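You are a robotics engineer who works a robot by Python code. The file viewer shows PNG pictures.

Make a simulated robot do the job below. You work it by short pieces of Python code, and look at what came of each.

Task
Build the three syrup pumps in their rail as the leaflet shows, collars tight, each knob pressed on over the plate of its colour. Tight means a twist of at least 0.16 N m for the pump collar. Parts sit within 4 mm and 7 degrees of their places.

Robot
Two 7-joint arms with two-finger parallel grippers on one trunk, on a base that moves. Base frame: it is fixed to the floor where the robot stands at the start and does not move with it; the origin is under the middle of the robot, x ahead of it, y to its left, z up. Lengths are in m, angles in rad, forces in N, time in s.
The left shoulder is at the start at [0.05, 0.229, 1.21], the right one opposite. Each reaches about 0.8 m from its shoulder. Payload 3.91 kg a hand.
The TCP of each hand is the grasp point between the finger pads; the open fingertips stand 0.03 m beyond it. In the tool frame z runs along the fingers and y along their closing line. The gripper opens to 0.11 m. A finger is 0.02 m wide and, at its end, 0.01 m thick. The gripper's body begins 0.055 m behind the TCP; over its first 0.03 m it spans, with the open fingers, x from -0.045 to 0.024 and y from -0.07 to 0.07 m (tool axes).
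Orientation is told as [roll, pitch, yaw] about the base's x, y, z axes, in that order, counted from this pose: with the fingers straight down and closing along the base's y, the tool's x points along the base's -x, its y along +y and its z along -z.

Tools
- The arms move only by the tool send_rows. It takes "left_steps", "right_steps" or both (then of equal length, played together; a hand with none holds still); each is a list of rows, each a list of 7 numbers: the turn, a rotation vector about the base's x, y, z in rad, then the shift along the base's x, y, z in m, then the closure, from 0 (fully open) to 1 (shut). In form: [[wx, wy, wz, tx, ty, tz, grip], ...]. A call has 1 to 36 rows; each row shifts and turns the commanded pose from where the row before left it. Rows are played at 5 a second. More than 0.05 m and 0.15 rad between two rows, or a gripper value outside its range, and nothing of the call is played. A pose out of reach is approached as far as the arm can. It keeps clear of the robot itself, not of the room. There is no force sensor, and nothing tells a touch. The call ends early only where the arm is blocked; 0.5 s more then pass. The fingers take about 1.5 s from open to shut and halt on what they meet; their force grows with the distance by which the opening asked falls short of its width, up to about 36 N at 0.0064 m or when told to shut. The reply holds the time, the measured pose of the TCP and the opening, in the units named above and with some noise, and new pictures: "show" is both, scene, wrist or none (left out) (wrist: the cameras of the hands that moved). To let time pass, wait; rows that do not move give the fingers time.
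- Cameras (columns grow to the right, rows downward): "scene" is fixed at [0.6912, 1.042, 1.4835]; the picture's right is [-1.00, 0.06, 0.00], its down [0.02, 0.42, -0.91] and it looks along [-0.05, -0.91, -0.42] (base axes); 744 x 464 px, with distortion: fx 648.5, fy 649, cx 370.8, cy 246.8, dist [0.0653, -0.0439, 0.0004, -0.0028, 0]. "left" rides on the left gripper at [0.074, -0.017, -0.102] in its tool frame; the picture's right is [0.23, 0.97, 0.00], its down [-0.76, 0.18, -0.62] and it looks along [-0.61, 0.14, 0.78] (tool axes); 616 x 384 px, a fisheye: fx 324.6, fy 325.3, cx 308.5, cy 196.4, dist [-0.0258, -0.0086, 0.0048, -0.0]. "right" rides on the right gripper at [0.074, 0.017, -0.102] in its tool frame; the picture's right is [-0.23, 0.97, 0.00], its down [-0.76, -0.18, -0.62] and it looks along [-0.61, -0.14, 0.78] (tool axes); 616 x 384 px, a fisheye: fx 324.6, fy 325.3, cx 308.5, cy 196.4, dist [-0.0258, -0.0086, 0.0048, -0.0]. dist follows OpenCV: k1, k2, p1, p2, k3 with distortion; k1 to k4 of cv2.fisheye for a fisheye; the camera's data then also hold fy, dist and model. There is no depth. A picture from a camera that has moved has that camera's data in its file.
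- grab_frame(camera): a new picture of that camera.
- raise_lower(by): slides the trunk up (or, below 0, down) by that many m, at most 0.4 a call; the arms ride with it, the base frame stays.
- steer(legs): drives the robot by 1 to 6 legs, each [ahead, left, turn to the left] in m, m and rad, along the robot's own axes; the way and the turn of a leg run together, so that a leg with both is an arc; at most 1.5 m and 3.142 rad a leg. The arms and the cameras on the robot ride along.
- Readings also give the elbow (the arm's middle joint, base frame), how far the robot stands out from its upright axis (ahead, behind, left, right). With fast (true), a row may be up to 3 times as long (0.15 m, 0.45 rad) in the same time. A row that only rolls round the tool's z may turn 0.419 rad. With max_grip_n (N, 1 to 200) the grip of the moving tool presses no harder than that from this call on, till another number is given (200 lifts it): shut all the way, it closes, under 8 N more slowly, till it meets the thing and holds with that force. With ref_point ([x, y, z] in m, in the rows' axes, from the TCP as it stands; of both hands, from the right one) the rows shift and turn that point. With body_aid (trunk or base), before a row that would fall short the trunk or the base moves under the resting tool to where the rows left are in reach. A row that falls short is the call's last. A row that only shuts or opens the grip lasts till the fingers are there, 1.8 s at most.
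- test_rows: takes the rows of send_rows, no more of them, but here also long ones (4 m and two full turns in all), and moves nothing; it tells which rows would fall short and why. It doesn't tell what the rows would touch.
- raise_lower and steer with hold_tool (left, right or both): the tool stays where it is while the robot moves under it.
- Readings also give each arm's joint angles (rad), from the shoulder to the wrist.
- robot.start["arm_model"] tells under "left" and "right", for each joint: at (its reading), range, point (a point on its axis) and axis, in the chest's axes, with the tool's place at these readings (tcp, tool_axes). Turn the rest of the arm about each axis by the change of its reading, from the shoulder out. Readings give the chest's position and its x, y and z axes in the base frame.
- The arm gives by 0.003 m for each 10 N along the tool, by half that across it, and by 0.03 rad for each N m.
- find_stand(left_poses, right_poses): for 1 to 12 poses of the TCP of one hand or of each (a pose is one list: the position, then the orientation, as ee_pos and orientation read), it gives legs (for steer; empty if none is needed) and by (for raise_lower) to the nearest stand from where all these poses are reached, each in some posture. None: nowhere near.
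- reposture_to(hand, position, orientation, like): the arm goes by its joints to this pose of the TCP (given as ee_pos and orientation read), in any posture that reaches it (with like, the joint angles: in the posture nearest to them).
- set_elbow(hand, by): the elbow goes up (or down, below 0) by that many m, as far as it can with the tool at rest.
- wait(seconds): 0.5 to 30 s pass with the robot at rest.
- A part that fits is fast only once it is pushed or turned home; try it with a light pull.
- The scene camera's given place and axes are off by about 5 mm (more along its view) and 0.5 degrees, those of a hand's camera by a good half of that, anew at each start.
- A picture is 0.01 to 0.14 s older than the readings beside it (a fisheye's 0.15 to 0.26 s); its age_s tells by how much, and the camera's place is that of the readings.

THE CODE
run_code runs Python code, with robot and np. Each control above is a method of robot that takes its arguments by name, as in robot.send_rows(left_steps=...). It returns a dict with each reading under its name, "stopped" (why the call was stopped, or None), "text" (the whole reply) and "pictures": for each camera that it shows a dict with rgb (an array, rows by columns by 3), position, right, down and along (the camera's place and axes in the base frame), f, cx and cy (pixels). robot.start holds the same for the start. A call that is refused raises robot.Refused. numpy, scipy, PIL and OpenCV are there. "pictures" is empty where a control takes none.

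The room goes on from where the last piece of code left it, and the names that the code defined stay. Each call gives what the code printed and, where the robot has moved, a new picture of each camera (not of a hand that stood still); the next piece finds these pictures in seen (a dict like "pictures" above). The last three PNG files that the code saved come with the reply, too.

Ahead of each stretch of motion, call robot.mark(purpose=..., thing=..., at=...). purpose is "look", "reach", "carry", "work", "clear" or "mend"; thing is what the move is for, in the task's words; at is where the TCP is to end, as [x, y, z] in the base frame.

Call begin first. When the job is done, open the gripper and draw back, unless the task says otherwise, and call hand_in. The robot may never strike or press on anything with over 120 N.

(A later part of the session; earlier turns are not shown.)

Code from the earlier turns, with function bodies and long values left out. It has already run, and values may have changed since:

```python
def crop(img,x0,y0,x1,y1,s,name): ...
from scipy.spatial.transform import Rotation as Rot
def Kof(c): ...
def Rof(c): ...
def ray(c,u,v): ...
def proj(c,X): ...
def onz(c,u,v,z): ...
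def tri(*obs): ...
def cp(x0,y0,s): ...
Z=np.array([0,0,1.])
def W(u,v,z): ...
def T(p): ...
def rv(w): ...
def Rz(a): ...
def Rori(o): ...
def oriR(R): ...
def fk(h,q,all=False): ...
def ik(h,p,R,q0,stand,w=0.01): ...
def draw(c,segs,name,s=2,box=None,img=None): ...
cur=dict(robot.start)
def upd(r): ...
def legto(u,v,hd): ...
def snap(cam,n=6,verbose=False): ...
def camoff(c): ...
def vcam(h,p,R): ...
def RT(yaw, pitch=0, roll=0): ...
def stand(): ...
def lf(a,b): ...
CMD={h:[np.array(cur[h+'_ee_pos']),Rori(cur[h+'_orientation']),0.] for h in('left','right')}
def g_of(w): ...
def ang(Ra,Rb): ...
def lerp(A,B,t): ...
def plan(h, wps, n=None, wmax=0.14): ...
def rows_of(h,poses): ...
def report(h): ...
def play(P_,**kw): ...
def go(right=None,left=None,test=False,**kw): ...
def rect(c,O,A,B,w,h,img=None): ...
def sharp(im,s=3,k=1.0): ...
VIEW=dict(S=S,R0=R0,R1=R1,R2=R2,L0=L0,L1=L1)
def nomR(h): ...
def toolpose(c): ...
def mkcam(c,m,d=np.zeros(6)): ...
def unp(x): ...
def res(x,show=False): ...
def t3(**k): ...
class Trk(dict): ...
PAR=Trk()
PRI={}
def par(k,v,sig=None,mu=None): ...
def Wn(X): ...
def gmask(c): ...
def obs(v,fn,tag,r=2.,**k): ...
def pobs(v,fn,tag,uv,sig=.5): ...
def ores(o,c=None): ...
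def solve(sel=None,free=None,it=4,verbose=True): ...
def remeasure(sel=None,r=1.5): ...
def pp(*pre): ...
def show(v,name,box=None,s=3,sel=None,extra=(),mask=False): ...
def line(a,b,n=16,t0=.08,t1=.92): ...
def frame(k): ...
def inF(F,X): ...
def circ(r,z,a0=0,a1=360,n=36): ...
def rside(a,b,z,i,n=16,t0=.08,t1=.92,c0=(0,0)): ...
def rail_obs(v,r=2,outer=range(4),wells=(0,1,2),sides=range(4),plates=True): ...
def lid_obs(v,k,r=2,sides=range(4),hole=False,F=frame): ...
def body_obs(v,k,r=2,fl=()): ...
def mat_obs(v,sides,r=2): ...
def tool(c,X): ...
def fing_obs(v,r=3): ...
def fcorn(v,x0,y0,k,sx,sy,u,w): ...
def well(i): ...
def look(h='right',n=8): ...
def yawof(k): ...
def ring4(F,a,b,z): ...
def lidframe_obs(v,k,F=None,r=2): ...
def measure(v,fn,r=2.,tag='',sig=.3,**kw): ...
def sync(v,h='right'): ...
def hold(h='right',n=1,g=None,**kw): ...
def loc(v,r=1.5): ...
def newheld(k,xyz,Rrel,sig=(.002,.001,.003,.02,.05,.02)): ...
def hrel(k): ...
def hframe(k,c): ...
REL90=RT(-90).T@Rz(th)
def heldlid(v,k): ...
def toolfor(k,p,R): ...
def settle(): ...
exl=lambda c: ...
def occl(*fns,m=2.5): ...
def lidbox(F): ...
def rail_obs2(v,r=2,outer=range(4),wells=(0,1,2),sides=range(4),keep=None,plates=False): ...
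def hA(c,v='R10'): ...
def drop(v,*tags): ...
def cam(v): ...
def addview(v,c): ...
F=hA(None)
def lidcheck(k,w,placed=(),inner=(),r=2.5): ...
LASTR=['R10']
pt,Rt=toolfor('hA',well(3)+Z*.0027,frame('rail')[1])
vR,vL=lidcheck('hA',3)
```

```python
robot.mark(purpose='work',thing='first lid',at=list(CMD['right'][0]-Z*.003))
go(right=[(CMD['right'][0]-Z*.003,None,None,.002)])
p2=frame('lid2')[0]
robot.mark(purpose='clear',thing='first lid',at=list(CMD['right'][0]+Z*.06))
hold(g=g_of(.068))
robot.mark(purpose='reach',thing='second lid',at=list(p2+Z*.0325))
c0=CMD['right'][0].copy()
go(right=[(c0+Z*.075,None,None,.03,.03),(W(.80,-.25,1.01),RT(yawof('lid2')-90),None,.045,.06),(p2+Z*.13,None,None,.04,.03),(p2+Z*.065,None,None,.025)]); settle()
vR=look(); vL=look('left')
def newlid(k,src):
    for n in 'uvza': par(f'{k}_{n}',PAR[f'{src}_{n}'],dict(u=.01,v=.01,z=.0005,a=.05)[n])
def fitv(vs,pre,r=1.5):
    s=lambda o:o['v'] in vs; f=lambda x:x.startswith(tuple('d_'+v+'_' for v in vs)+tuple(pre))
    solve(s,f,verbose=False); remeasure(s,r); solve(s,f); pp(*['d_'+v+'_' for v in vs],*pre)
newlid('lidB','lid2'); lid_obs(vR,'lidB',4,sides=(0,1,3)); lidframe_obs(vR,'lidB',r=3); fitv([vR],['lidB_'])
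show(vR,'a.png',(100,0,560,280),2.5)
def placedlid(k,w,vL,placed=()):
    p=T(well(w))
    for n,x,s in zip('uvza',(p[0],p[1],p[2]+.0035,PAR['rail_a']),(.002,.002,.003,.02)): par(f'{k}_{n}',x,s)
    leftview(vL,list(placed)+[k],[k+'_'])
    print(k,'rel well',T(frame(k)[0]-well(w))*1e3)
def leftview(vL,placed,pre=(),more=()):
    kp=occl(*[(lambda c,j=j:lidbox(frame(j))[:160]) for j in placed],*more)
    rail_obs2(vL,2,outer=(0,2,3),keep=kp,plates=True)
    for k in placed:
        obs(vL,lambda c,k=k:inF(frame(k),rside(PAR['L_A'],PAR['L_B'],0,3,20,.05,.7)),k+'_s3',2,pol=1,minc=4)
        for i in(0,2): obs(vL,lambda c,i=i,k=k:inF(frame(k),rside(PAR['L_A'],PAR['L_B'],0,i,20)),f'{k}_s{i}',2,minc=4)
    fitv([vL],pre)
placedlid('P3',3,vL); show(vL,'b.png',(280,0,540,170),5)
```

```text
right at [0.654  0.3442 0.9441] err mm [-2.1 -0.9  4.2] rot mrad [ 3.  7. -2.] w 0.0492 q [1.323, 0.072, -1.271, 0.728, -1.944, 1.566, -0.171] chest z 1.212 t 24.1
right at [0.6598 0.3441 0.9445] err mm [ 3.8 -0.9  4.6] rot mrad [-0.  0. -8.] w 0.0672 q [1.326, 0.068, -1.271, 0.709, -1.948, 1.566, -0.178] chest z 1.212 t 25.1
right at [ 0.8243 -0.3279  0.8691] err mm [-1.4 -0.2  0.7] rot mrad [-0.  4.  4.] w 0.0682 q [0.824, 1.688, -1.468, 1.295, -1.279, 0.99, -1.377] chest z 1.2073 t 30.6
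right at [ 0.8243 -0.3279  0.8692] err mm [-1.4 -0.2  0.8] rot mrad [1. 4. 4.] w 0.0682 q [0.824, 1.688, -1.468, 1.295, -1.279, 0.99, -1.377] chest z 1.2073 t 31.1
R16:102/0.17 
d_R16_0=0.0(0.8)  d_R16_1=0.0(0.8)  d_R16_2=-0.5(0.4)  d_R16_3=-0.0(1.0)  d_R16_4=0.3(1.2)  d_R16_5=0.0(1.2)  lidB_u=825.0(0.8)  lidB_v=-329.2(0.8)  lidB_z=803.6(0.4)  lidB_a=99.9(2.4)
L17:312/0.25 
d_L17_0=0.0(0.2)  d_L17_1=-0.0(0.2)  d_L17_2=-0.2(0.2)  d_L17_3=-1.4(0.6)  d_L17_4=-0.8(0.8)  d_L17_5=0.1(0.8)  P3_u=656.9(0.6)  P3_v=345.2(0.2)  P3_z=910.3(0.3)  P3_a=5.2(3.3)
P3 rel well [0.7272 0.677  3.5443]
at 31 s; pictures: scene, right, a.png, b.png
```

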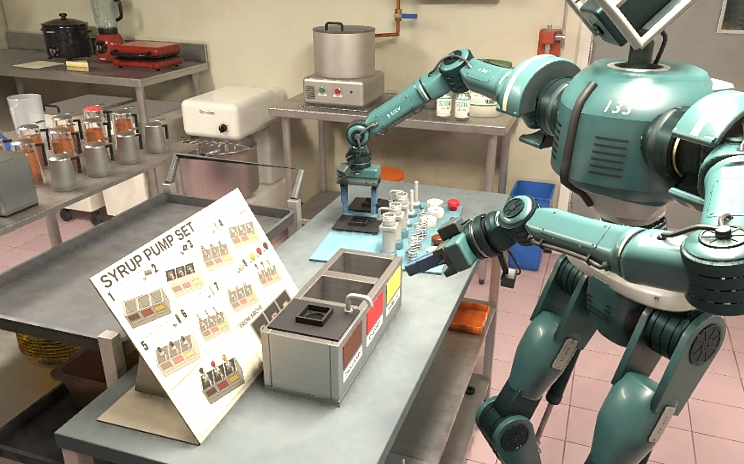

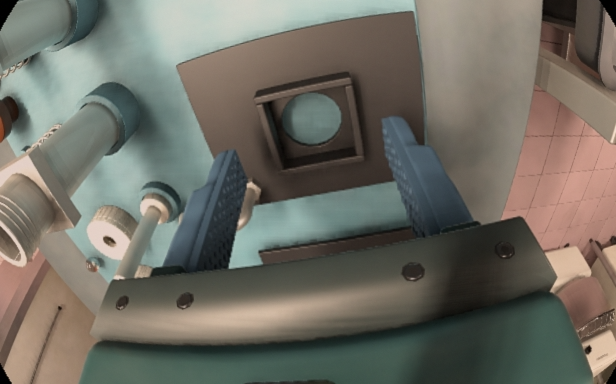

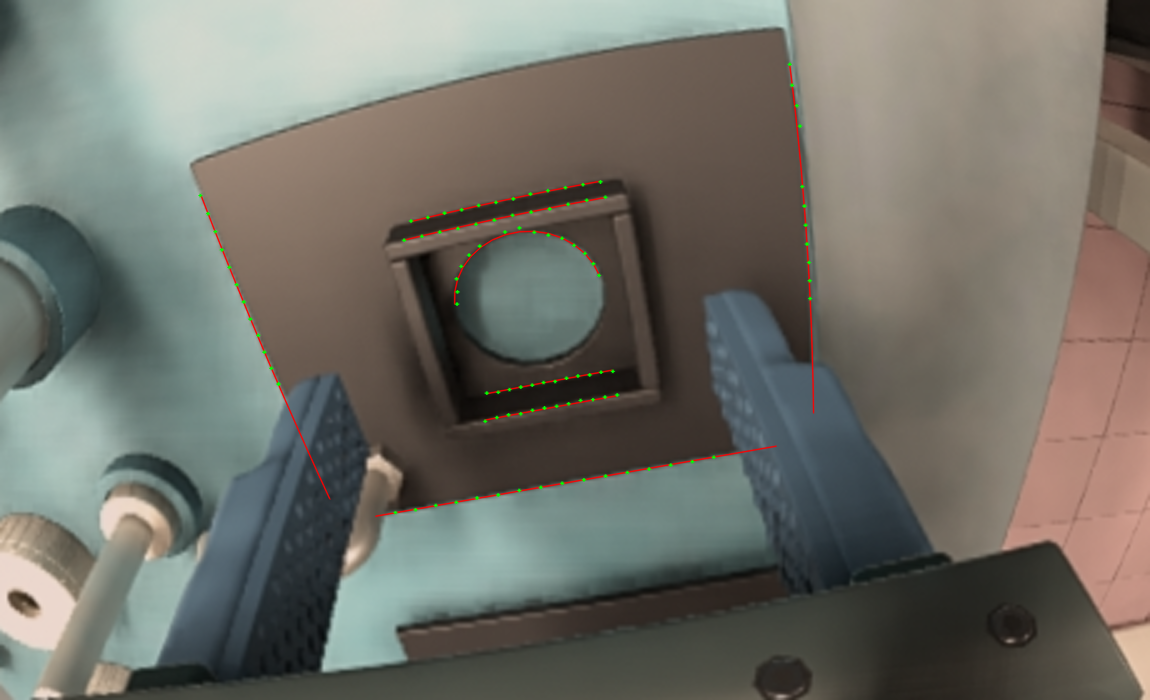

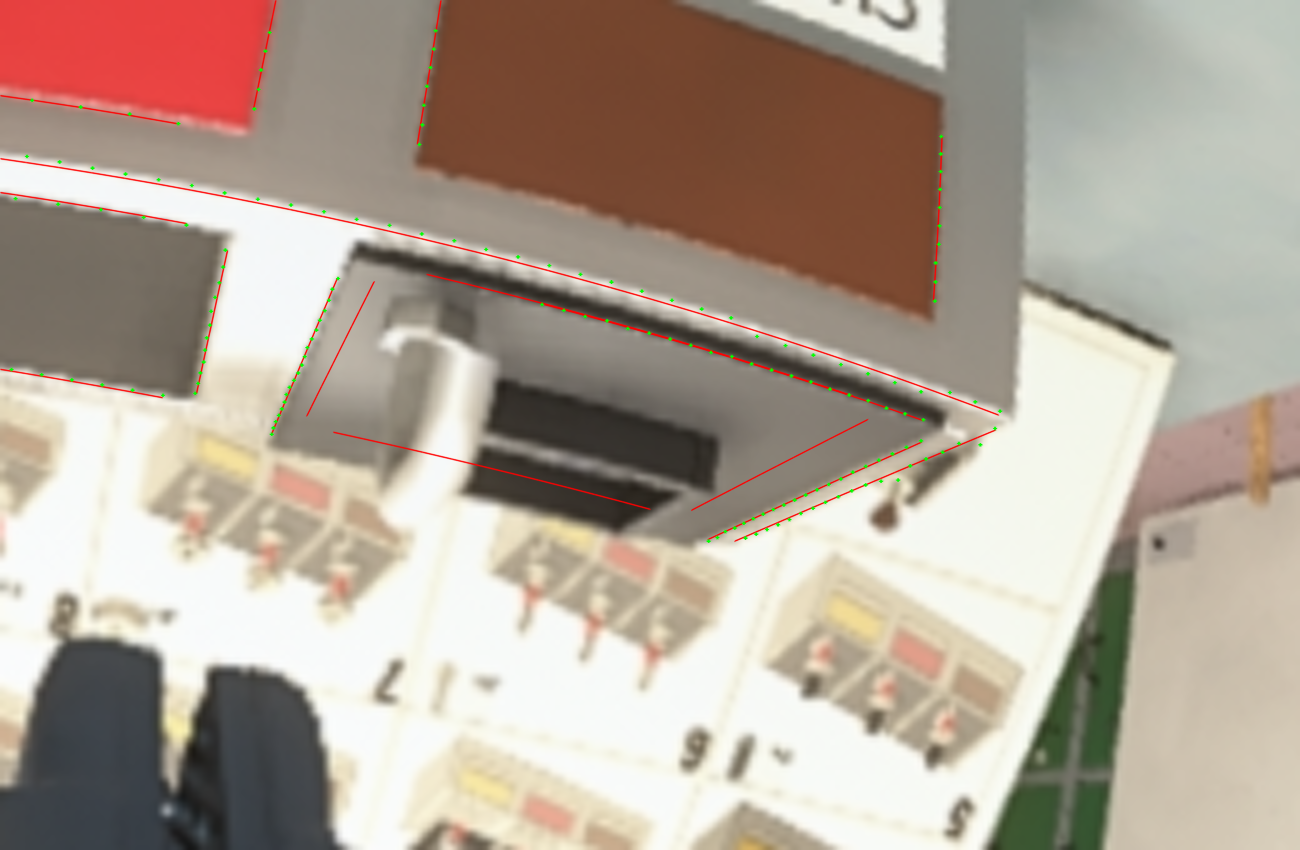

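```python
def lidtrip(v,k,w,via):
    sync(v); p=frame(k)[0]; R=RT(yawof(k)-90)
    go(right=[(p+Z*.048,R,None,.015,.006),(p+Z*.0318,None,g_of(.062),.01)])
    hold(g=1.,max_grip_n=30)
    if not .046<cur['right_width']<.052: raise Exception('bad grip')
    robot.mark(purpose='carry',thing='lid',at=list(well(w)+Z*.037))
    c0=CMD['right'][0].copy(); pt=well(w)+Z*(.033+.019); Rt=RT(np.degrees(PAR['rail_a'])-90)
    mv=[(c0+W(.004,0,.02),None,None,.012,.008),(c0+W(.012,.015,.12),None,None,.03,.03),*via,(pt+Z*.06,Rt,None,.045,.04),(pt+Z*.012,None,None,.02),(pt,None,None,.006)]
    go(right=mv); settle()
lidtrip('R16','lidB',2,[(W(.79,-.2,1.01),None,None,.045,.06)])
newheld('hB',(0,0,.033),REL90)
vR=look(); heldlid(vR,'hB'); drop(vR,'hB')
vR,vL=lidcheck('hB',2,placed=('P3',),inner=(0,),r=3.5)
```

```text
right at [ 0.8256 -0.329   0.8386] err mm [0.5 0.2 3.2] rot mrad [-0. -6. -1.] w 0.062 q [0.784, 1.621, -1.508, 1.229, -1.244, 0.909, -1.395] chest z 1.2081 t 32.2
right at [ 0.8259 -0.329   0.8385] err mm [0.8 0.2 3.1] rot mrad [ 0.  0. -2.] w 0.0493 q [0.785, 1.618, -1.506, 1.223, -1.243, 0.916, -1.396] chest z 1.2079 t 33.1
right at [0.6555 0.2294 0.9589] err mm [-1.   0.6  0.1] rot mrad [ 0. -2. -2.] w 0.0493 q [1.222, 0.518, -1.232, 1.429, -1.895, 1.681, 0.047] chest z 1.2099 t 38.0
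right at [0.6555 0.2293 0.959 ] err mm [-1.1  0.5  0.2] rot mrad [ 0. -2. -2.] w 0.0493 q [1.222, 0.518, -1.232, 1.431, -1.895, 1.682, 0.047] chest z 1.2099 t 38.5
R18:92/0.21 
hB_x=0.2(0.1)  hB_y=0.3(0.1)  hB_z=32.6(0.1)  hB_a=0.1(3.7)  hB_b=15.1(1.8)  hB_c=2.3(3.0)
L20:243/0.30 R19:102/0.19 
hB_x=0.2(0.1)  hB_y=0.3(0.1)  hB_z=32.6(0.1)  hB_a=-0.9(2.7)  hB_b=15.1(1.6)  hB_c=1.4(2.2)  d_R19_0=-0.6(0.2)  d_R19_1=0.5(0.2)  d_R19_2=-0.7(0.2)  d_R19_3=0.5(1.1)  d_R19_4=0.0(1.2)  d_R19_5=0.4(1.1)  d_L20_0=0.3(0.2)  d_L20_1=0.5(0.2)  d_L20_2=0.2(0.2)  d_L20_3=-0.2(0.6)  d_L20_4=0.5(0.8)  d_L20_5=-0.5(0.9)
R19 L20 lid rel. well mm [-0.6547  0.4045 18.9075] [15.4875 -1.6996 -1.7678]
at 39 s; pictures: scene, right, a.png, b.png
```

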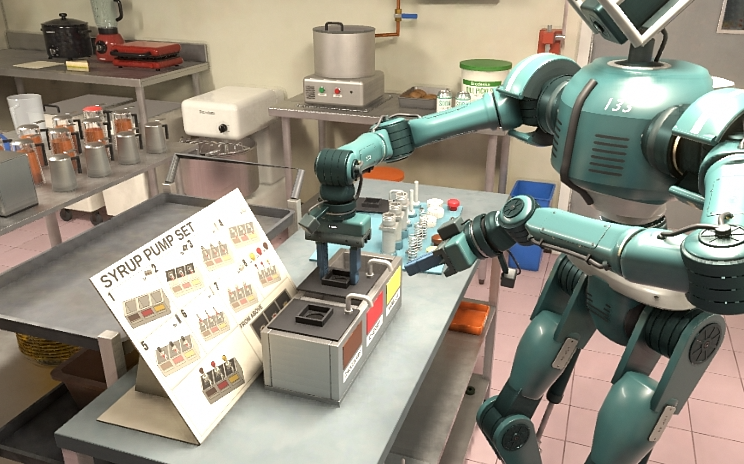

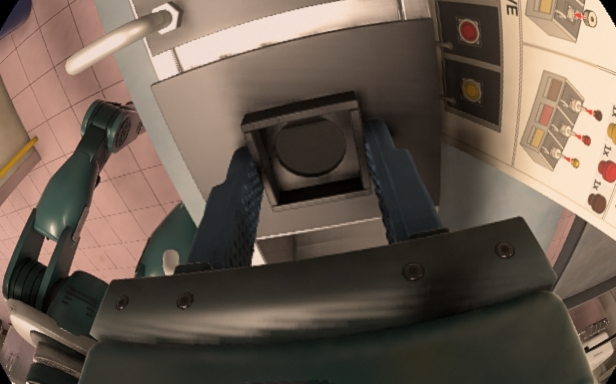

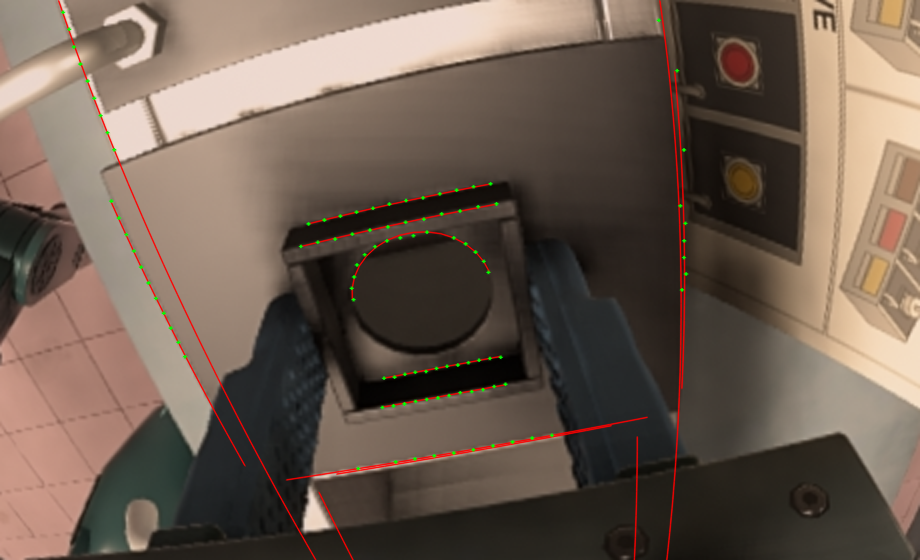

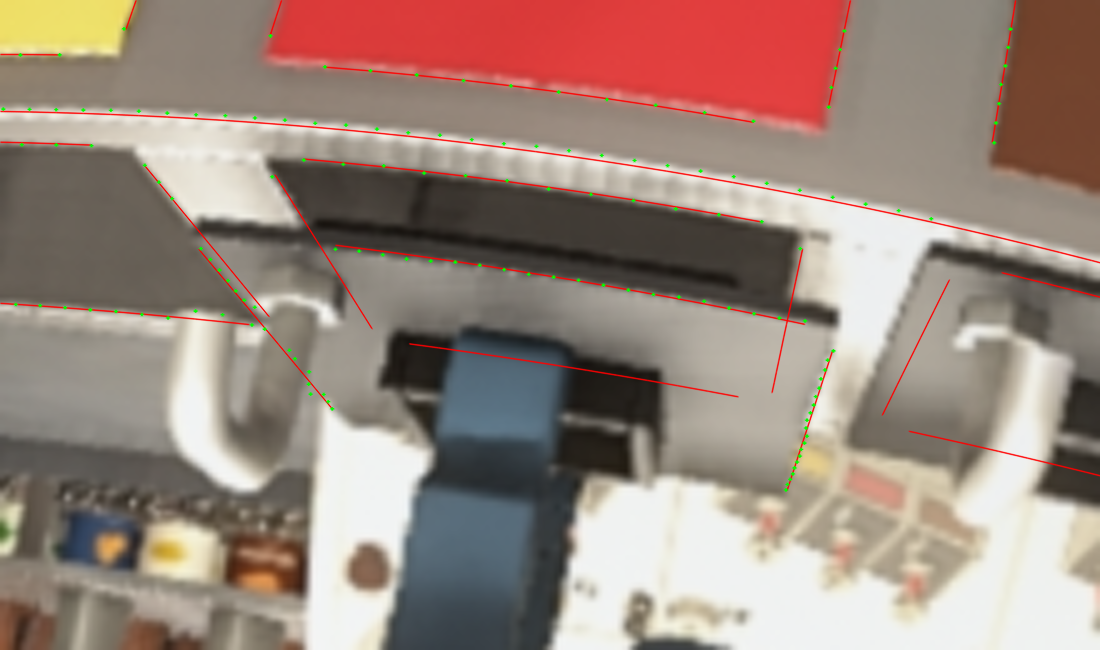

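```python
sync(vR)
pt,Rt=toolfor('hB',well(2)+Z*.0025,frame('rail')[1])
go(right=[(pt+Z*.011,Rt,None,.005),(pt,None,None,.005)]); settle()
vR,vL=lidcheck('hB',2,placed=('P3',),inner=(0,))
```

```text
right at [0.6571 0.2304 0.9454] err mm [0.8 1.3 3.5] rot mrad [ 3. -1. -3.] w 0.0493 q [1.206, 0.508, -1.246, 1.401, -1.908, 1.66, 0.035] chest z 1.2102 t 39.8
right at [0.657  0.2305 0.9454] err mm [0.7 1.4 3.5] rot mrad [ 5. -1. -3.] w 0.0493 q [1.206, 0.51, -1.244, 1.403, -1.908, 1.66, 0.035] chest z 1.2102 t 40.3
L22:216/0.27 R21:144/0.22 
hB_x=-0.5(0.1)  hB_y=0.0(0.1)  hB_z=33.7(0.1)  hB_a=8.9(2.3)  hB_b=3.2(1.4)  hB_c=4.2(2.1)  d_R21_0=0.4(0.1)  d_R21_1=0.7(0.2)  d_R21_2=-0.4(0.1)  d_R21_3=2.1(1.0)  d_R21_4=-0.5(1.1)  d_R21_5=-0.3(1.0)  d_L22_0=0.3(0.2)  d_L22_1=0.4(0.2)  d_L22_2=0.2(0.2)  d_L22_3=-0.1(0.6)  d_L22_4=1.1(0.8)  d_L22_5=0.5(0.9)
R21 L22 lid rel. well mm [1.0098 0.7747 4.1164] [-3.9349 10.1535 -5.6046]
at 40 s; pictures: scene, right, a.png, b.png
```

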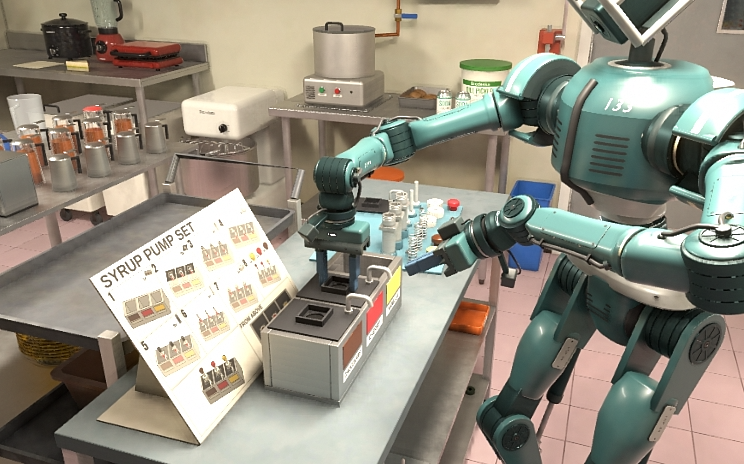

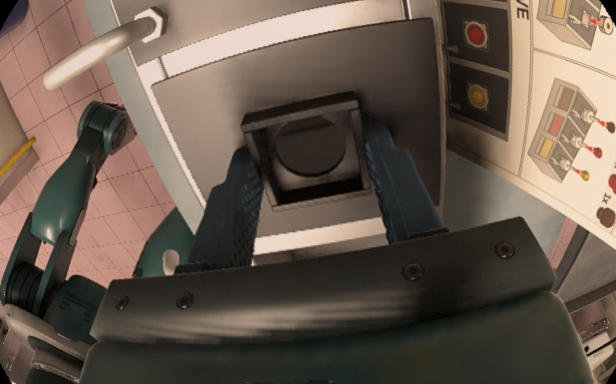

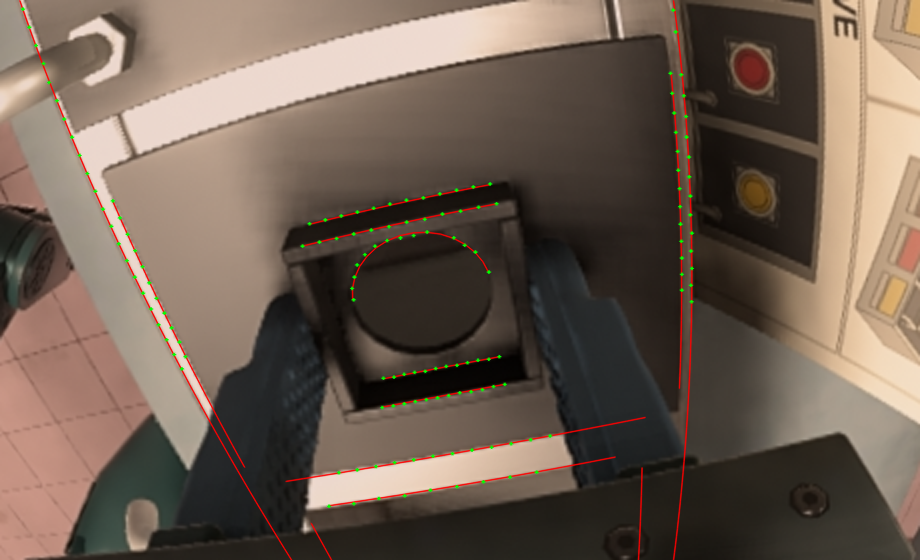

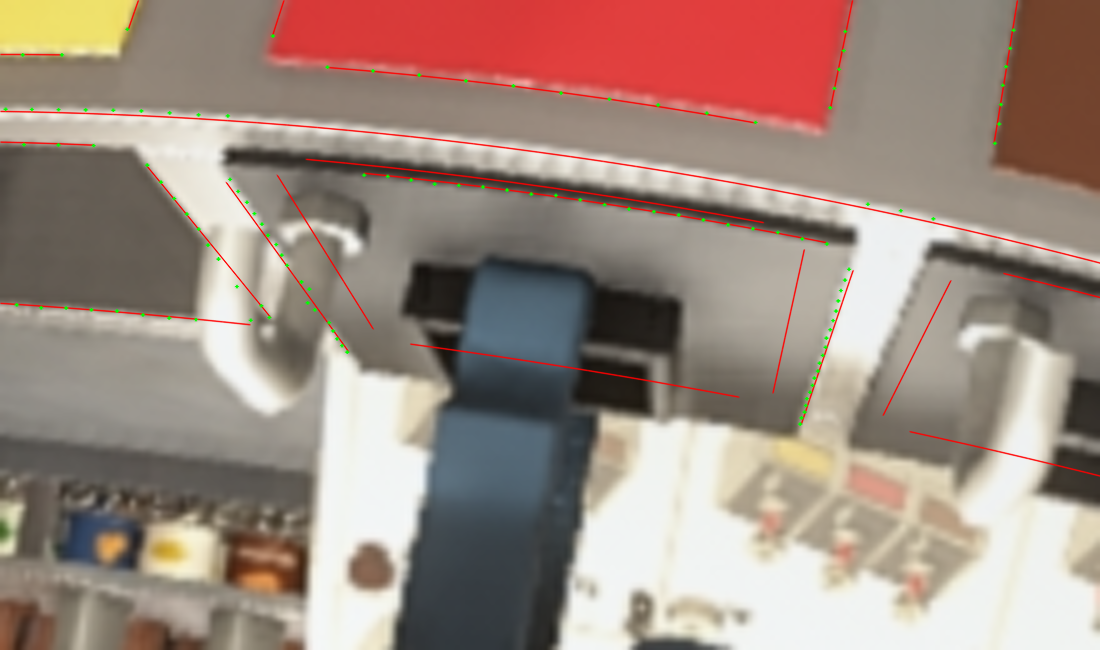

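```python
p3=frame('lid3')[0]; c0=CMD['right'][0].copy()
mv=[(c0+Z*.075,None,None,.03,.03),(W(.80,-.36,1.01),RT(yawof('lid3')-90),None,.045,.06),(p3+Z*.13,None,None,.04,.03),(p3+Z*.065,None,None,.025)]
go(right=mv+[(p3+Z*.03,None,None,.02)],test=True)
robot.mark(purpose='clear',thing='second lid',at=list(c0+Z*.06))
hold(g=g_of(.068))
robot.mark(purpose='reach',thing='third lid',at=list(p3+Z*.0325))
go(right=mv); settle()
vR=look(); vL=look('left')
newlid('lidC','lid3'); lid_obs(vR,'lidC',4,sides=(0,1,3)); lidframe_obs(vR,'lidC',r=3); fitv([vR],['lidC_'])
show(vR,'a.png',(0,0,560,300),2.5)
placedlid('P2',2,vL,('P3',)); show(vL,'b.png',(160,0,480,130),4)
```

```text
right 25 every row is in reach
right at [0.6587 0.2302 0.9426] err mm [2.5 1.1 0.7] rot mrad [ 1. -5. -6.] w 0.0676 q [1.208, 0.506, -1.248, 1.396, -1.911, 1.663, 0.033] chest z 1.2114 t 40.9
right at [ 0.8421 -0.4755  0.8679] err mm [ 1.3  0.5 -0.2] rot mrad [-1.  3. -3.] w 0.0682 q [0.911, 1.566, -1.819, 0.651, -0.782, 1.072, -2.019] chest z 1.2067 t 46.0
right at [ 0.8422 -0.4754  0.868 ] err mm [ 1.4  0.6 -0.1] rot mrad [-1.  3. -3.] w 0.0682 q [0.911, 1.566, -1.817, 0.653, -0.785, 1.072, -2.018] chest z 1.2067 t 46.5
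R23:61/0.15 
d_R23_0=0.0(0.8)  d_R23_1=-0.0(0.8)  d_R23_2=-0.5(0.4)  d_R23_3=0.4(1.1)  d_R23_4=-0.1(1.2)  d_R23_5=0.0(1.2)  lidC_u=839.6(0.8)  lidC_v=-475.2(0.8)  lidC_z=803.3(0.4)  lidC_a=103.0(2.8)
L24:317/0.21 
d_L24_0=0.2(0.2)  d_L24_1=0.4(0.2)  d_L24_2=0.3(0.1)  d_L24_3=-0.2(0.5)  d_L24_4=0.2(0.8)  d_L24_5=0.1(0.8)  P2_u=659.2(0.6)  P2_v=229.2(0.1)  P2_z=909.9(0.2)  P2_a=-1.5(3.1)
P2 rel well [2.6808 0.3502 3.0826]
at 46 s; pictures: scene, right, a.png, b.png
```

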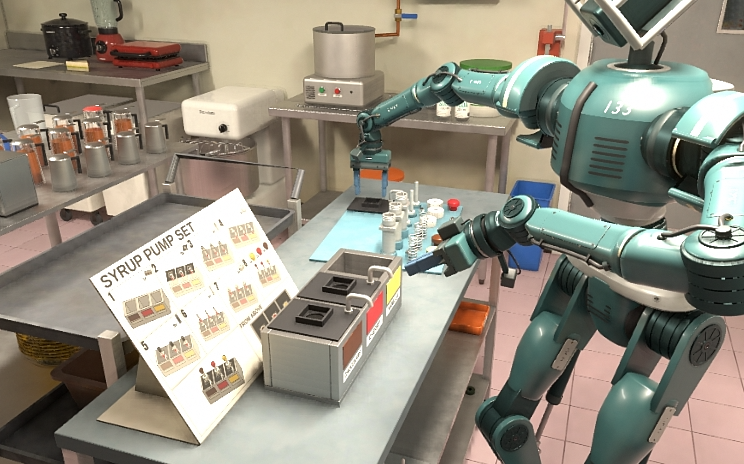

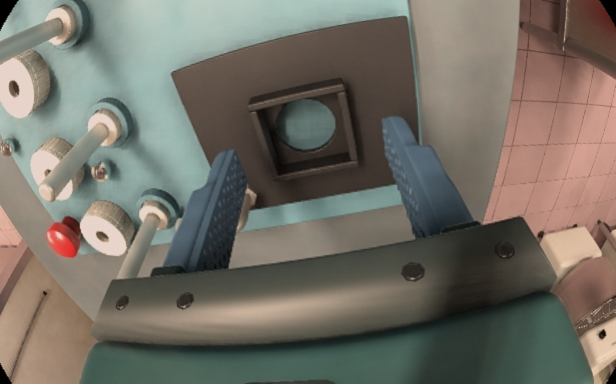

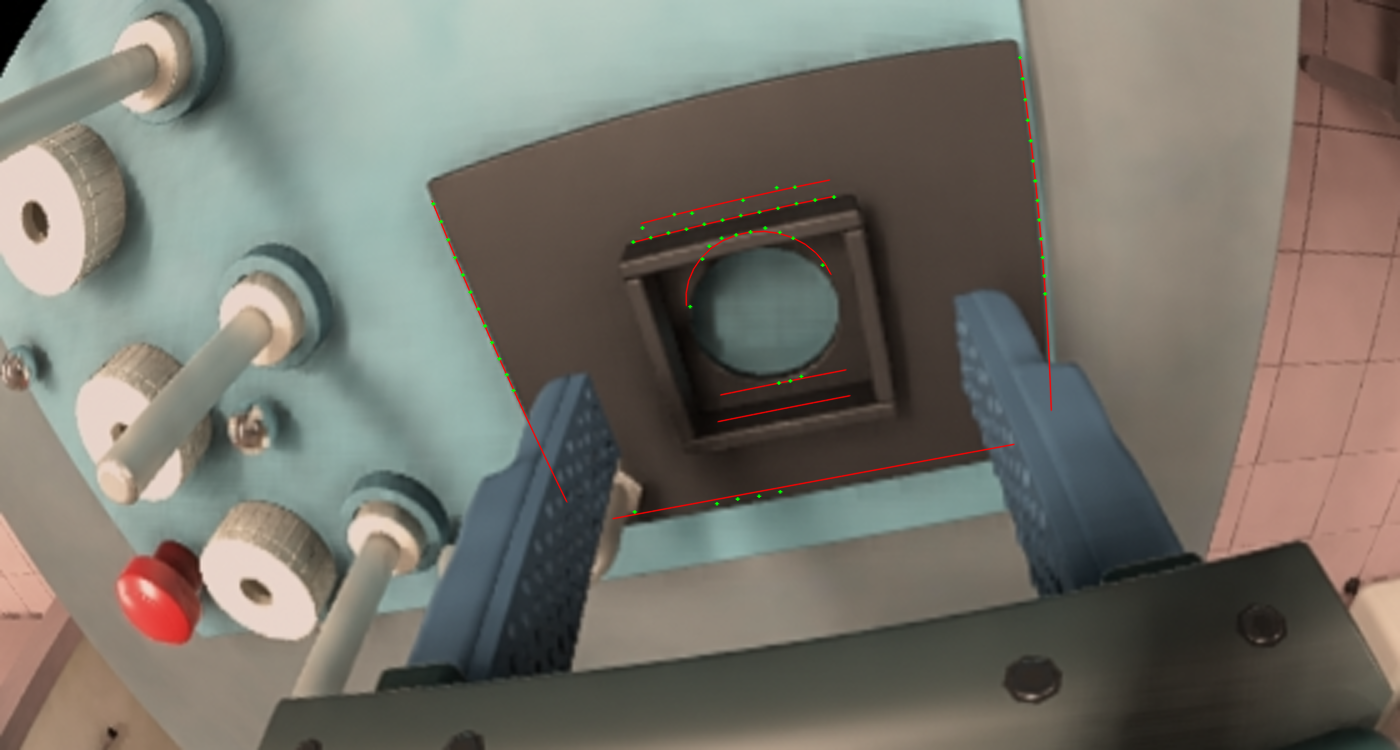

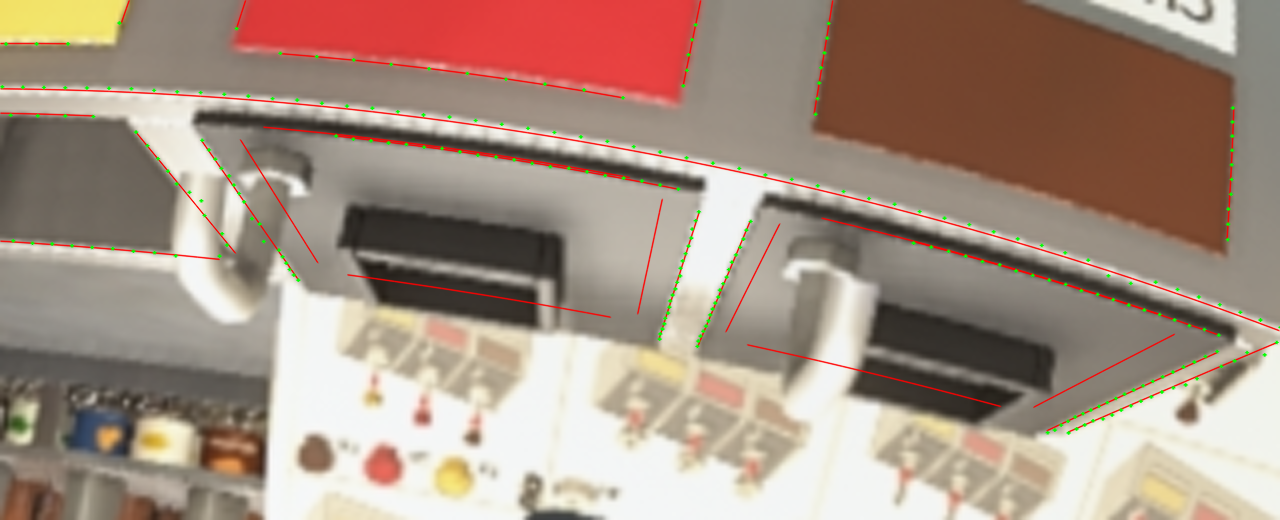

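```python
def initat(k,v,uv,z=None):
    p=T(onz(cam(v),*uv,PAR[k+'_z'] if z is None else z))
    for n,x in zip('uv',p): par(f'{k}_{n}',x,.01)
    print(k,p)
initat('lidC','R23',cp(0,0,2.5)(765,314))
lid_obs('R23','lidC',3,sides=(0,1,3)); lidframe_obs('R23','lidC',r=2.5); fitv(['R23'],['lidC_'])
show('R23','a.png',(0,0,560,300),2.5)
```

```text
lidC [ 0.8402 -0.4786  0.8033]
R23:104/0.16 
d_R23_0=0.0(0.8)  d_R23_1=0.0(0.8)  d_R23_2=-0.4(0.4)  d_R23_3=0.3(1.0)  d_R23_4=0.3(1.2)  d_R23_5=0.0(1.2)  lidC_u=839.9(0.8)  lidC_v=-479.0(0.8)  lidC_z=803.3(0.4)  lidC_a=100.5(2.4)
at 46 s; pictures: a.png
```

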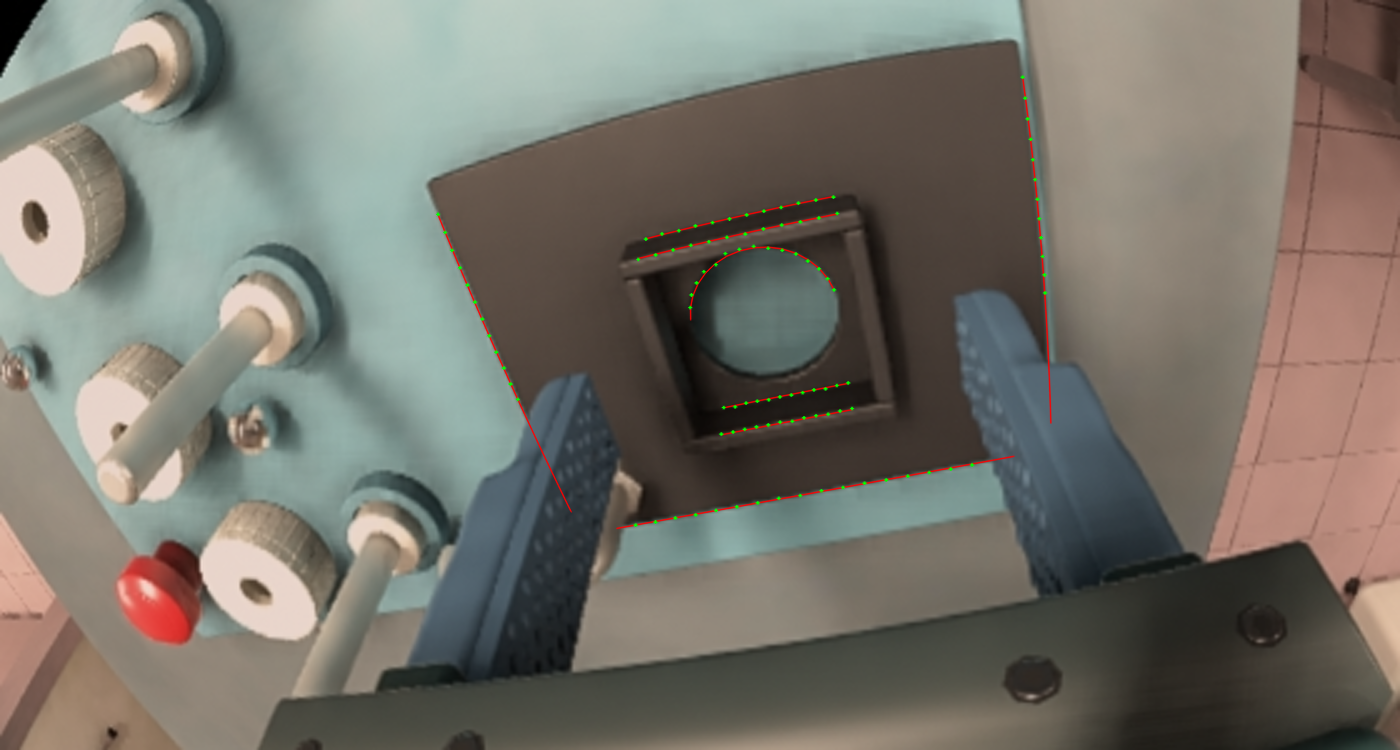

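```python
lidtrip('R23','lidC',1,[(W(.81,-.35,1.01),None,None,.045,.06)])
vR=look(); heldlid(vR,'hC'); drop(vR,'hC')
vR,vL=lidcheck('hC',1,placed=('P3','P2'),inner=(),r=3.5)
```

```text
right at [ 0.8403 -0.4776  0.8386] err mm [0.4 1.4 3.5] rot mrad [ 5. -6.  0.] w 0.0614 q [0.829, 1.457, -1.976, 0.522, -0.499, 1.023, -2.138] chest z 1.2105 t 47.5
right at [ 0.8389 -0.4784  0.8375] err mm [-1.   0.6  2.4] rot mrad [-3. -2. -3.] w 0.0492 q [0.834, 1.459, -1.976, 0.527, -0.51, 1.023, -2.129] chest z 1.2104 t 48.5
right at [0.6545 0.1136 0.9598] err mm [-2.3  0.6  1. ] rot mrad [-6. -0. -1.] w 0.0492 q [1.183, 0.902, -1.274, 1.843, -1.801, 1.627, 0.106] chest z 1.2105 t 53.6
right at [0.6546 0.1137 0.9602] err mm [-2.2  0.6  1.4] rot mrad [-5. -0. -1.] w 0.0492 q [1.183, 0.902, -1.274, 1.845, -1.801, 1.627, 0.106] chest z 1.2105 t 54.1
R25:98/0.13 
hC_x=0.6(0.1)  hC_y=-0.2(0.1)  hC_z=33.4(0.1)  hC_a=-0.9(3.3)  hC_b=5.5(1.5)  hC_c=-1.4(2.4)
L27:170/0.19 R26:106/0.13 
hC_x=0.6(0.1)  hC_y=-0.2(0.1)  hC_z=33.4(0.1)  hC_a=-0.4(2.8)  hC_b=5.3(1.4)  hC_c=-0.9(2.3)  d_R26_0=0.1(0.2)  d_R26_1=0.8(0.3)  d_R26_2=0.6(0.2)  d_R26_3=0.1(1.1)  d_R26_4=0.0(1.2)  d_R26_5=0.2(1.2)  d_L27_0=0.5(0.2)  d_L27_1=0.3(0.2)  d_L27_2=0.3(0.2)  d_L27_3=0.0(0.7)  d_L27_4=0.5(0.9)  d_L27_5=0.3(0.9)
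R26 L27 lid rel. well mm [-2.0662  1.3004 20.0245] [ 1.5028  0.0953 -0.3601]
at 54 s; pictures: scene, right, a.png, b.png
```

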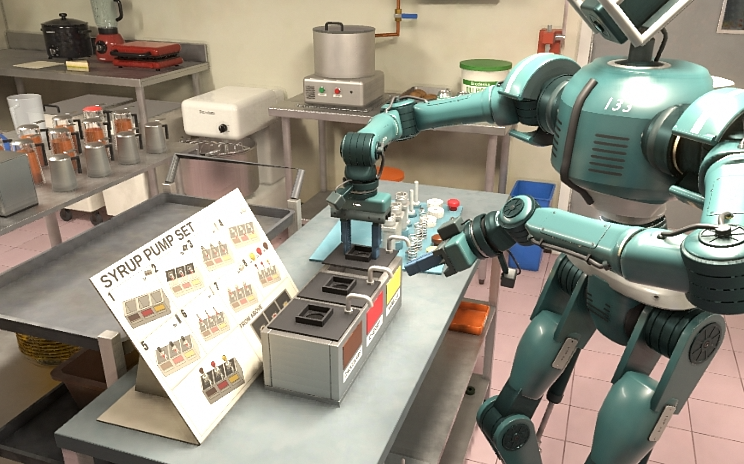

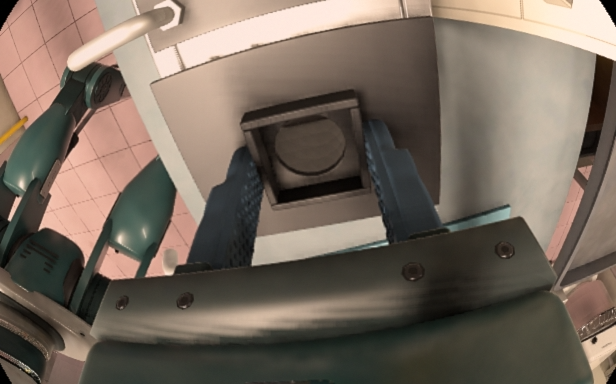

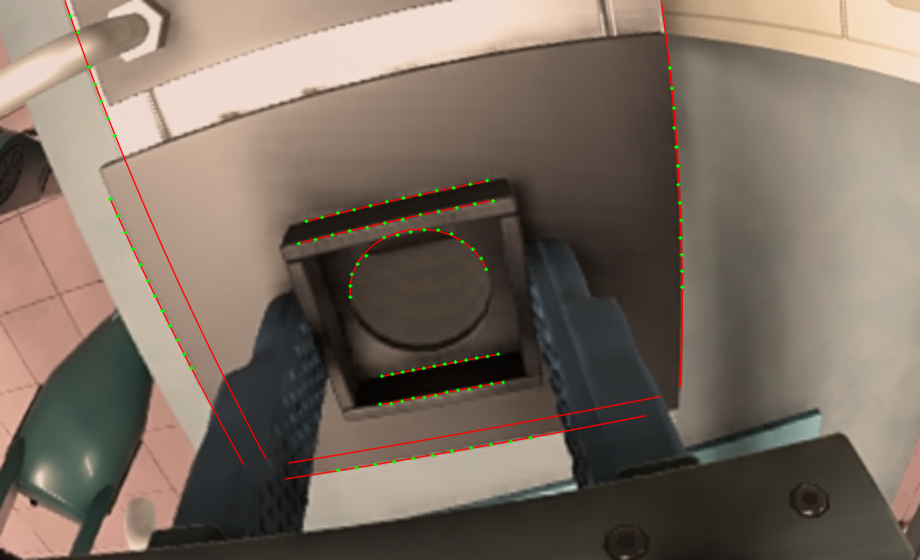

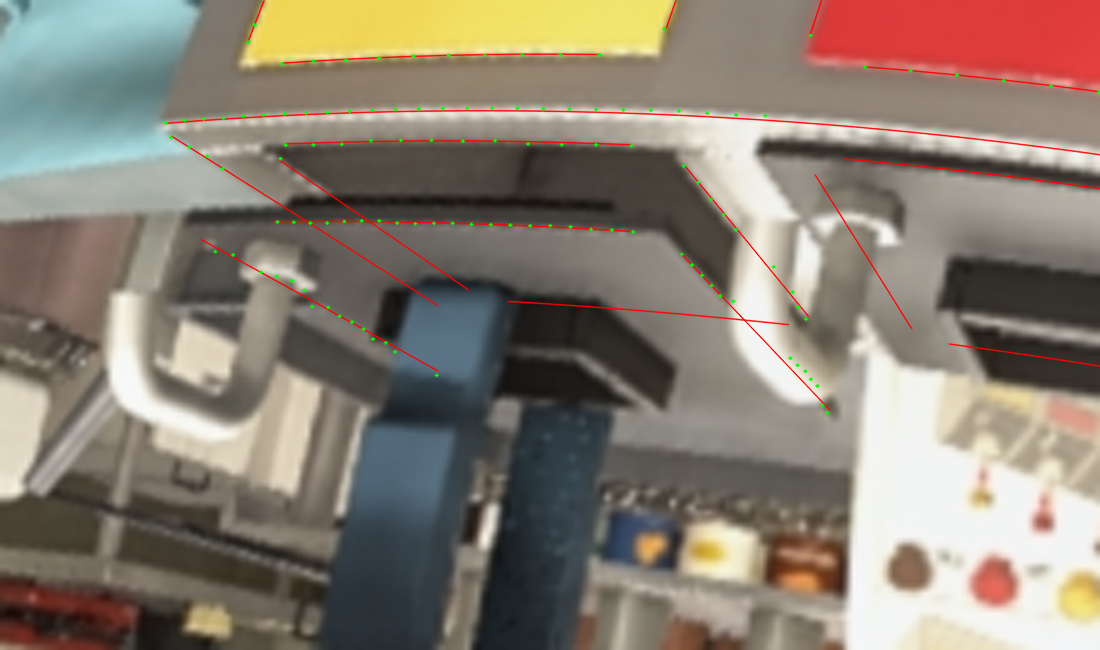

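```python
SY=[np.zeros(3),np.eye(3)]; ELOG=[]
def sync(v,h='right',gain=1.):
    p,R=cam(v)['tool']; d=(p-CMD[h][0])*gain; w=Rot.from_matrix(R@CMD[h][1].T).as_rotvec()*gain
    CMD[h][0]=CMD[h][0]+d; CMD[h][1]=rv(w)@CMD[h][1]
    if h=='right': SY[0]=SY[0]+d; SY[1]=rv(w)@SY[1]
def settle():
    upd(robot.wait(seconds=.5)); report('right')
    p=np.array(cur['right_ee_pos']); R=Rori(cur['right_orientation'])
    ELOG.append(np.r_[T(p),T(p-CMD['right'][0]+SY[0])*1e3,T(Rot.from_matrix(R@CMD['right'][1].T@SY[1]).as_rotvec())*1e3])
sync(vR,gain=.75)
pt,Rt=toolfor('hC',well(1)+Z*.0025,frame('rail')[1])
go(right=[(pt+Z*.012,Rt,None,.005),(pt,None,None,.005)]); settle()
vR,vL=lidcheck('hC',1,placed=('P3','P2'),inner=())
```

```text
right at [0.6578 0.1122 0.9436] err mm [ 0.8 -0.5  0.9] rot mrad [ 0. -1. -0.] w 0.0492 q [1.157, 0.901, -1.286, 1.826, -1.827, 1.593, 0.093] chest z 1.2114 t 55.4
right at [0.6578 0.1123 0.9436] err mm [ 0.7 -0.4  0.9] rot mrad [ 0. -1. -0.] w 0.0492 q [1.157, 0.901, -1.286, 1.826, -1.827, 1.593, 0.093] chest z 1.2113 t 55.9
L29:126/0.14 R28:148/0.16 
hC_x=0.4(0.1)  hC_y=-0.0(0.1)  hC_z=33.7(0.1)  hC_a=5.8(2.4)  hC_b=3.3(1.4)  hC_c=3.1(2.2)  d_R28_0=0.4(0.1)  d_R28_1=1.9(0.2)  d_R28_2=1.0(0.1)  d_R28_3=0.2(1.0)  d_R28_4=0.4(1.1)  d_R28_5=0.1(1.0)  d_L29_0=0.4(0.2)  d_L29_1=0.4(0.2)  d_L29_2=0.4(0.2)  d_L29_3=0.0(0.7)  d_L29_4=0.1(1.0)  d_L29_5=-0.4(0.9)
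R28 L29 lid rel. well mm [1.0022 1.2054 4.2835] [-0.8669  6.2455 -3.5408]
at 56 s; pictures: scene, right, a.png, b.png
```

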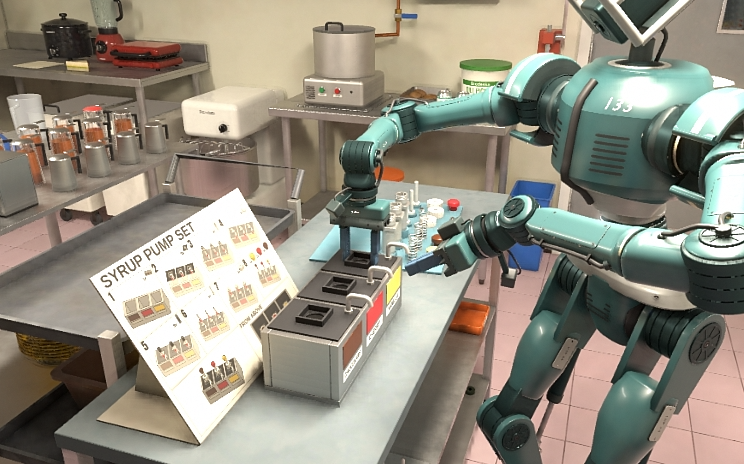

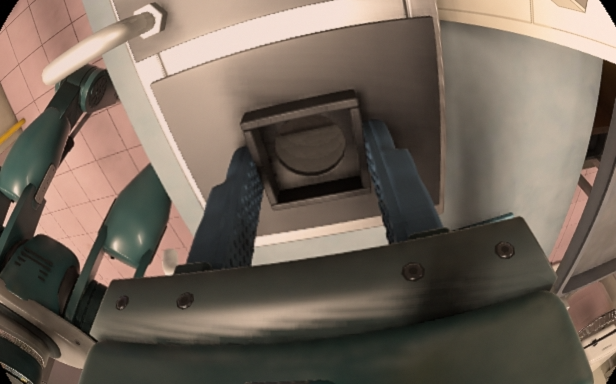

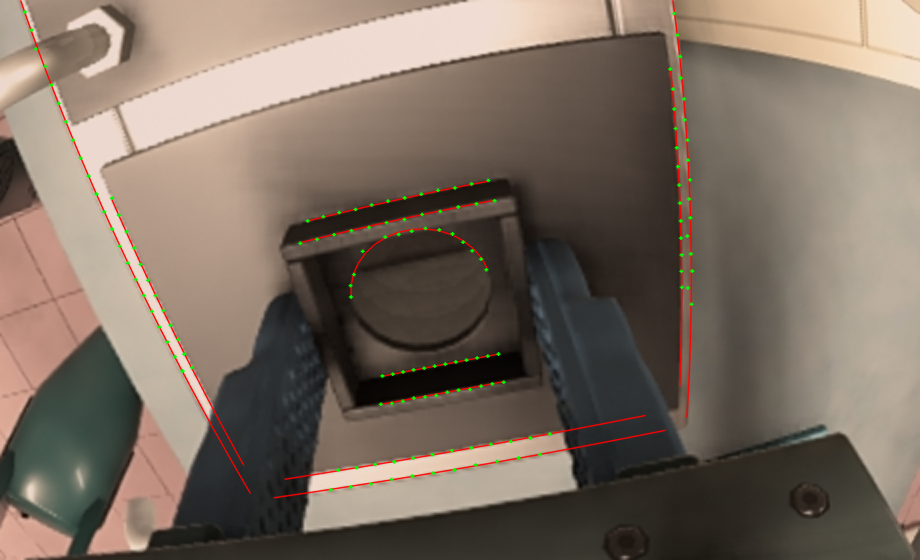

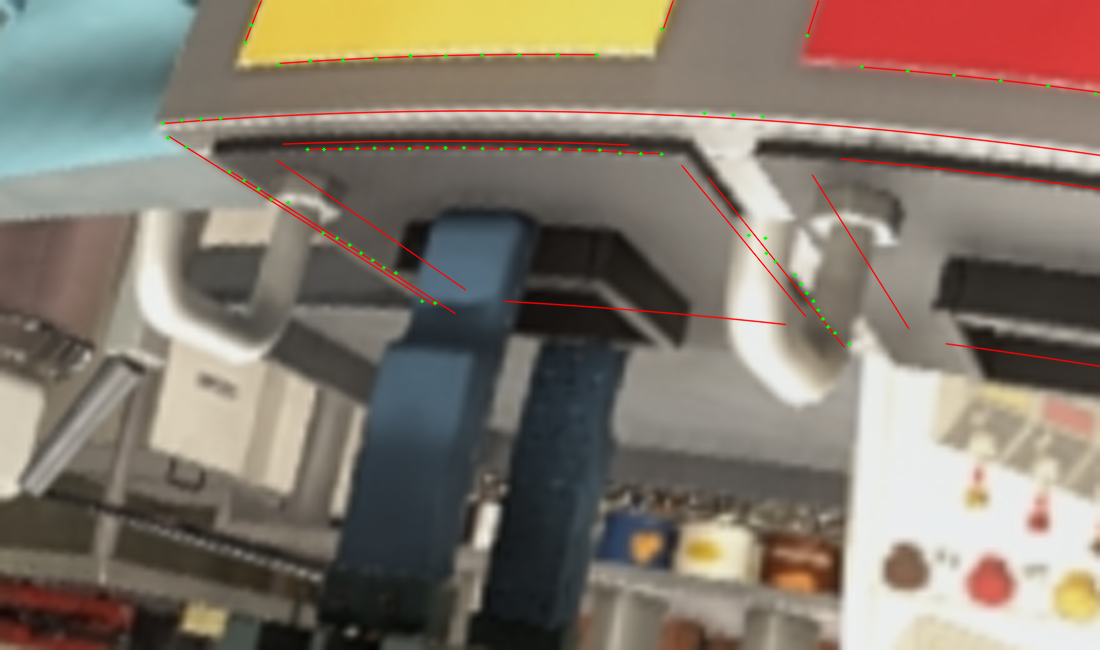

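```python
def sil(F,c,r,z0,z1,s,n=14):
    d=F[1].T@(c['position']-F[0]); D=np.hypot(d[0],d[1]); a=np.arctan2(d[1],d[0])+s*np.arccos(min(r/D,1))
    return inF(F,line([r*np.cos(a),r*np.sin(a),z0],[r*np.cos(a),r*np.sin(a),z1],n,0,1))
def arc(F,c,r,z,near=True,half=70,n=16):
    d=F[1].T@(c['position']-F[0]); a=np.degrees(np.arctan2(d[1],d[0]))+(0 if near else 180)
    return inF(F,circ(r,z,a-half,a+half,n))
b1p=frame('body1')[0]; c0=CMD['right'][0].copy()
robot.mark(purpose='clear',thing='third lid',at=list(c0+Z*.06))
hold(g=g_of(.066))
robot.mark(purpose='reach',thing='first pump body',at=list(b1p+Z*.0135))
go(right=[(c0+Z*.07,None,None,.03,.03),(b1p+Z*.10,RT(yawof('body1')-90),g_of(.055),.045,.03),(b1p+Z*.045,None,g_of(.05),.02)]); settle()
vR=look(); vL=look('left')
placedlid('P1',1,vL,('P3','P2'))
par('B_rt',.0155,.002); par('B_len',.121,.004)
def newbody(k,src):
    for n in 'uvza': par(f'{k}_{n}',PAR[f'{src}_{n}'],dict(u=.01,v=.01,z=.0005,a=.05)[n])
def bodyobs(v,k,Fn,r=2,tube=(-.055,-.095),fl=(1,2,3),top=True,bottom=False):
    if top:
        obs(v,lambda c:inF(Fn(c),circ(PAR['B_ri'],0,5,355)),f'{k}_in',r)
        obs(v,lambda c:arc(Fn(c),c,PAR['B_ro'],0,False,60),f'{k}_out',r)
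    for i in fl: obs(v,lambda c,i=i:inF(Fn(c),rside(PAR['B_f'],PAR['B_f'],PAR['B_fz'],i,10,*{1:(.6,.95),2:(.08,.92),3:(.05,.4)}[i])),f'{k}_f{i}',r)
    if tube:
        for s in(1,-1): obs(v,lambda c,s=s:sil(Fn(c),c,PAR['B_rt'],*tube,s),f'{k}_t{s}',r,minc=4)
    if bottom: obs(v,lambda c:arc(Fn(c),c,PAR['B_rt'],-PAR['B_len'],True,70),f'{k}_bot',r,minc=4)
newbody('bodyA','body1'); bodyobs(vR,'bodyA',lambda c:frame('bodyA'),3); fitv([vR],['bodyA_','B_rt'])
show(vR,'a.png',(130,0,500,280),3.5); show(vL,'b.png',(60,0,520,130),3)
```

```text
right at [0.6598 0.1129 0.9447] err mm [2.7 0.2 2. ] rot mrad [ 5. -2. -0.] w 0.0655 q [1.157, 0.902, -1.285, 1.822, -1.829, 1.59, 0.087] chest z 1.212 t 56.5
right at [ 0.6826 -0.151   0.959 ] err mm [ 0.   0.3 -0.7] rot mrad [4. 2. 0.] w 0.0505 q [1.07, 1.801, -1.37, 2.162, -1.639, 1.267, -0.511] chest z 1.211 t 59.4
right at [ 0.6827 -0.1509  0.959 ] err mm [ 0.1  0.3 -0.7] rot mrad [4. 2. 0.] w 0.0505 q [1.07, 1.801, -1.37, 2.162, -1.639, 1.267, -0.51] chest z 1.211 t 59.9
L31:301/0.19 
d_L31_0=0.3(0.2)  d_L31_1=0.5(0.2)  d_L31_2=0.4(0.2)  d_L31_3=-0.3(0.6)  d_L31_4=0.1(0.9)  d_L31_5=0.3(0.8)  P1_u=657.1(1.2)  P1_v=114.2(0.7)  P1_z=911.0(0.5)  P1_a=18.9(6.6)
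P1 rel well [0.2941 1.1477 4.237 ]
R30:101/0.57 
d_R30_0=0.0(0.8)  d_R30_1=0.0(0.8)  d_R30_2=0.0(0.5)  d_R30_3=-0.1(1.1)  d_R30_4=-0.8(1.0)  d_R30_5=-0.0(1.2)  B_rt=15.5(0.1)  bodyA_u=682.2(0.8)  bodyA_v=-151.6(0.8)  bodyA_z=914.7(0.4)  bodyA_a=104.1(5.7)
at 60 s; pictures: scene, right, a.png, b.png
```

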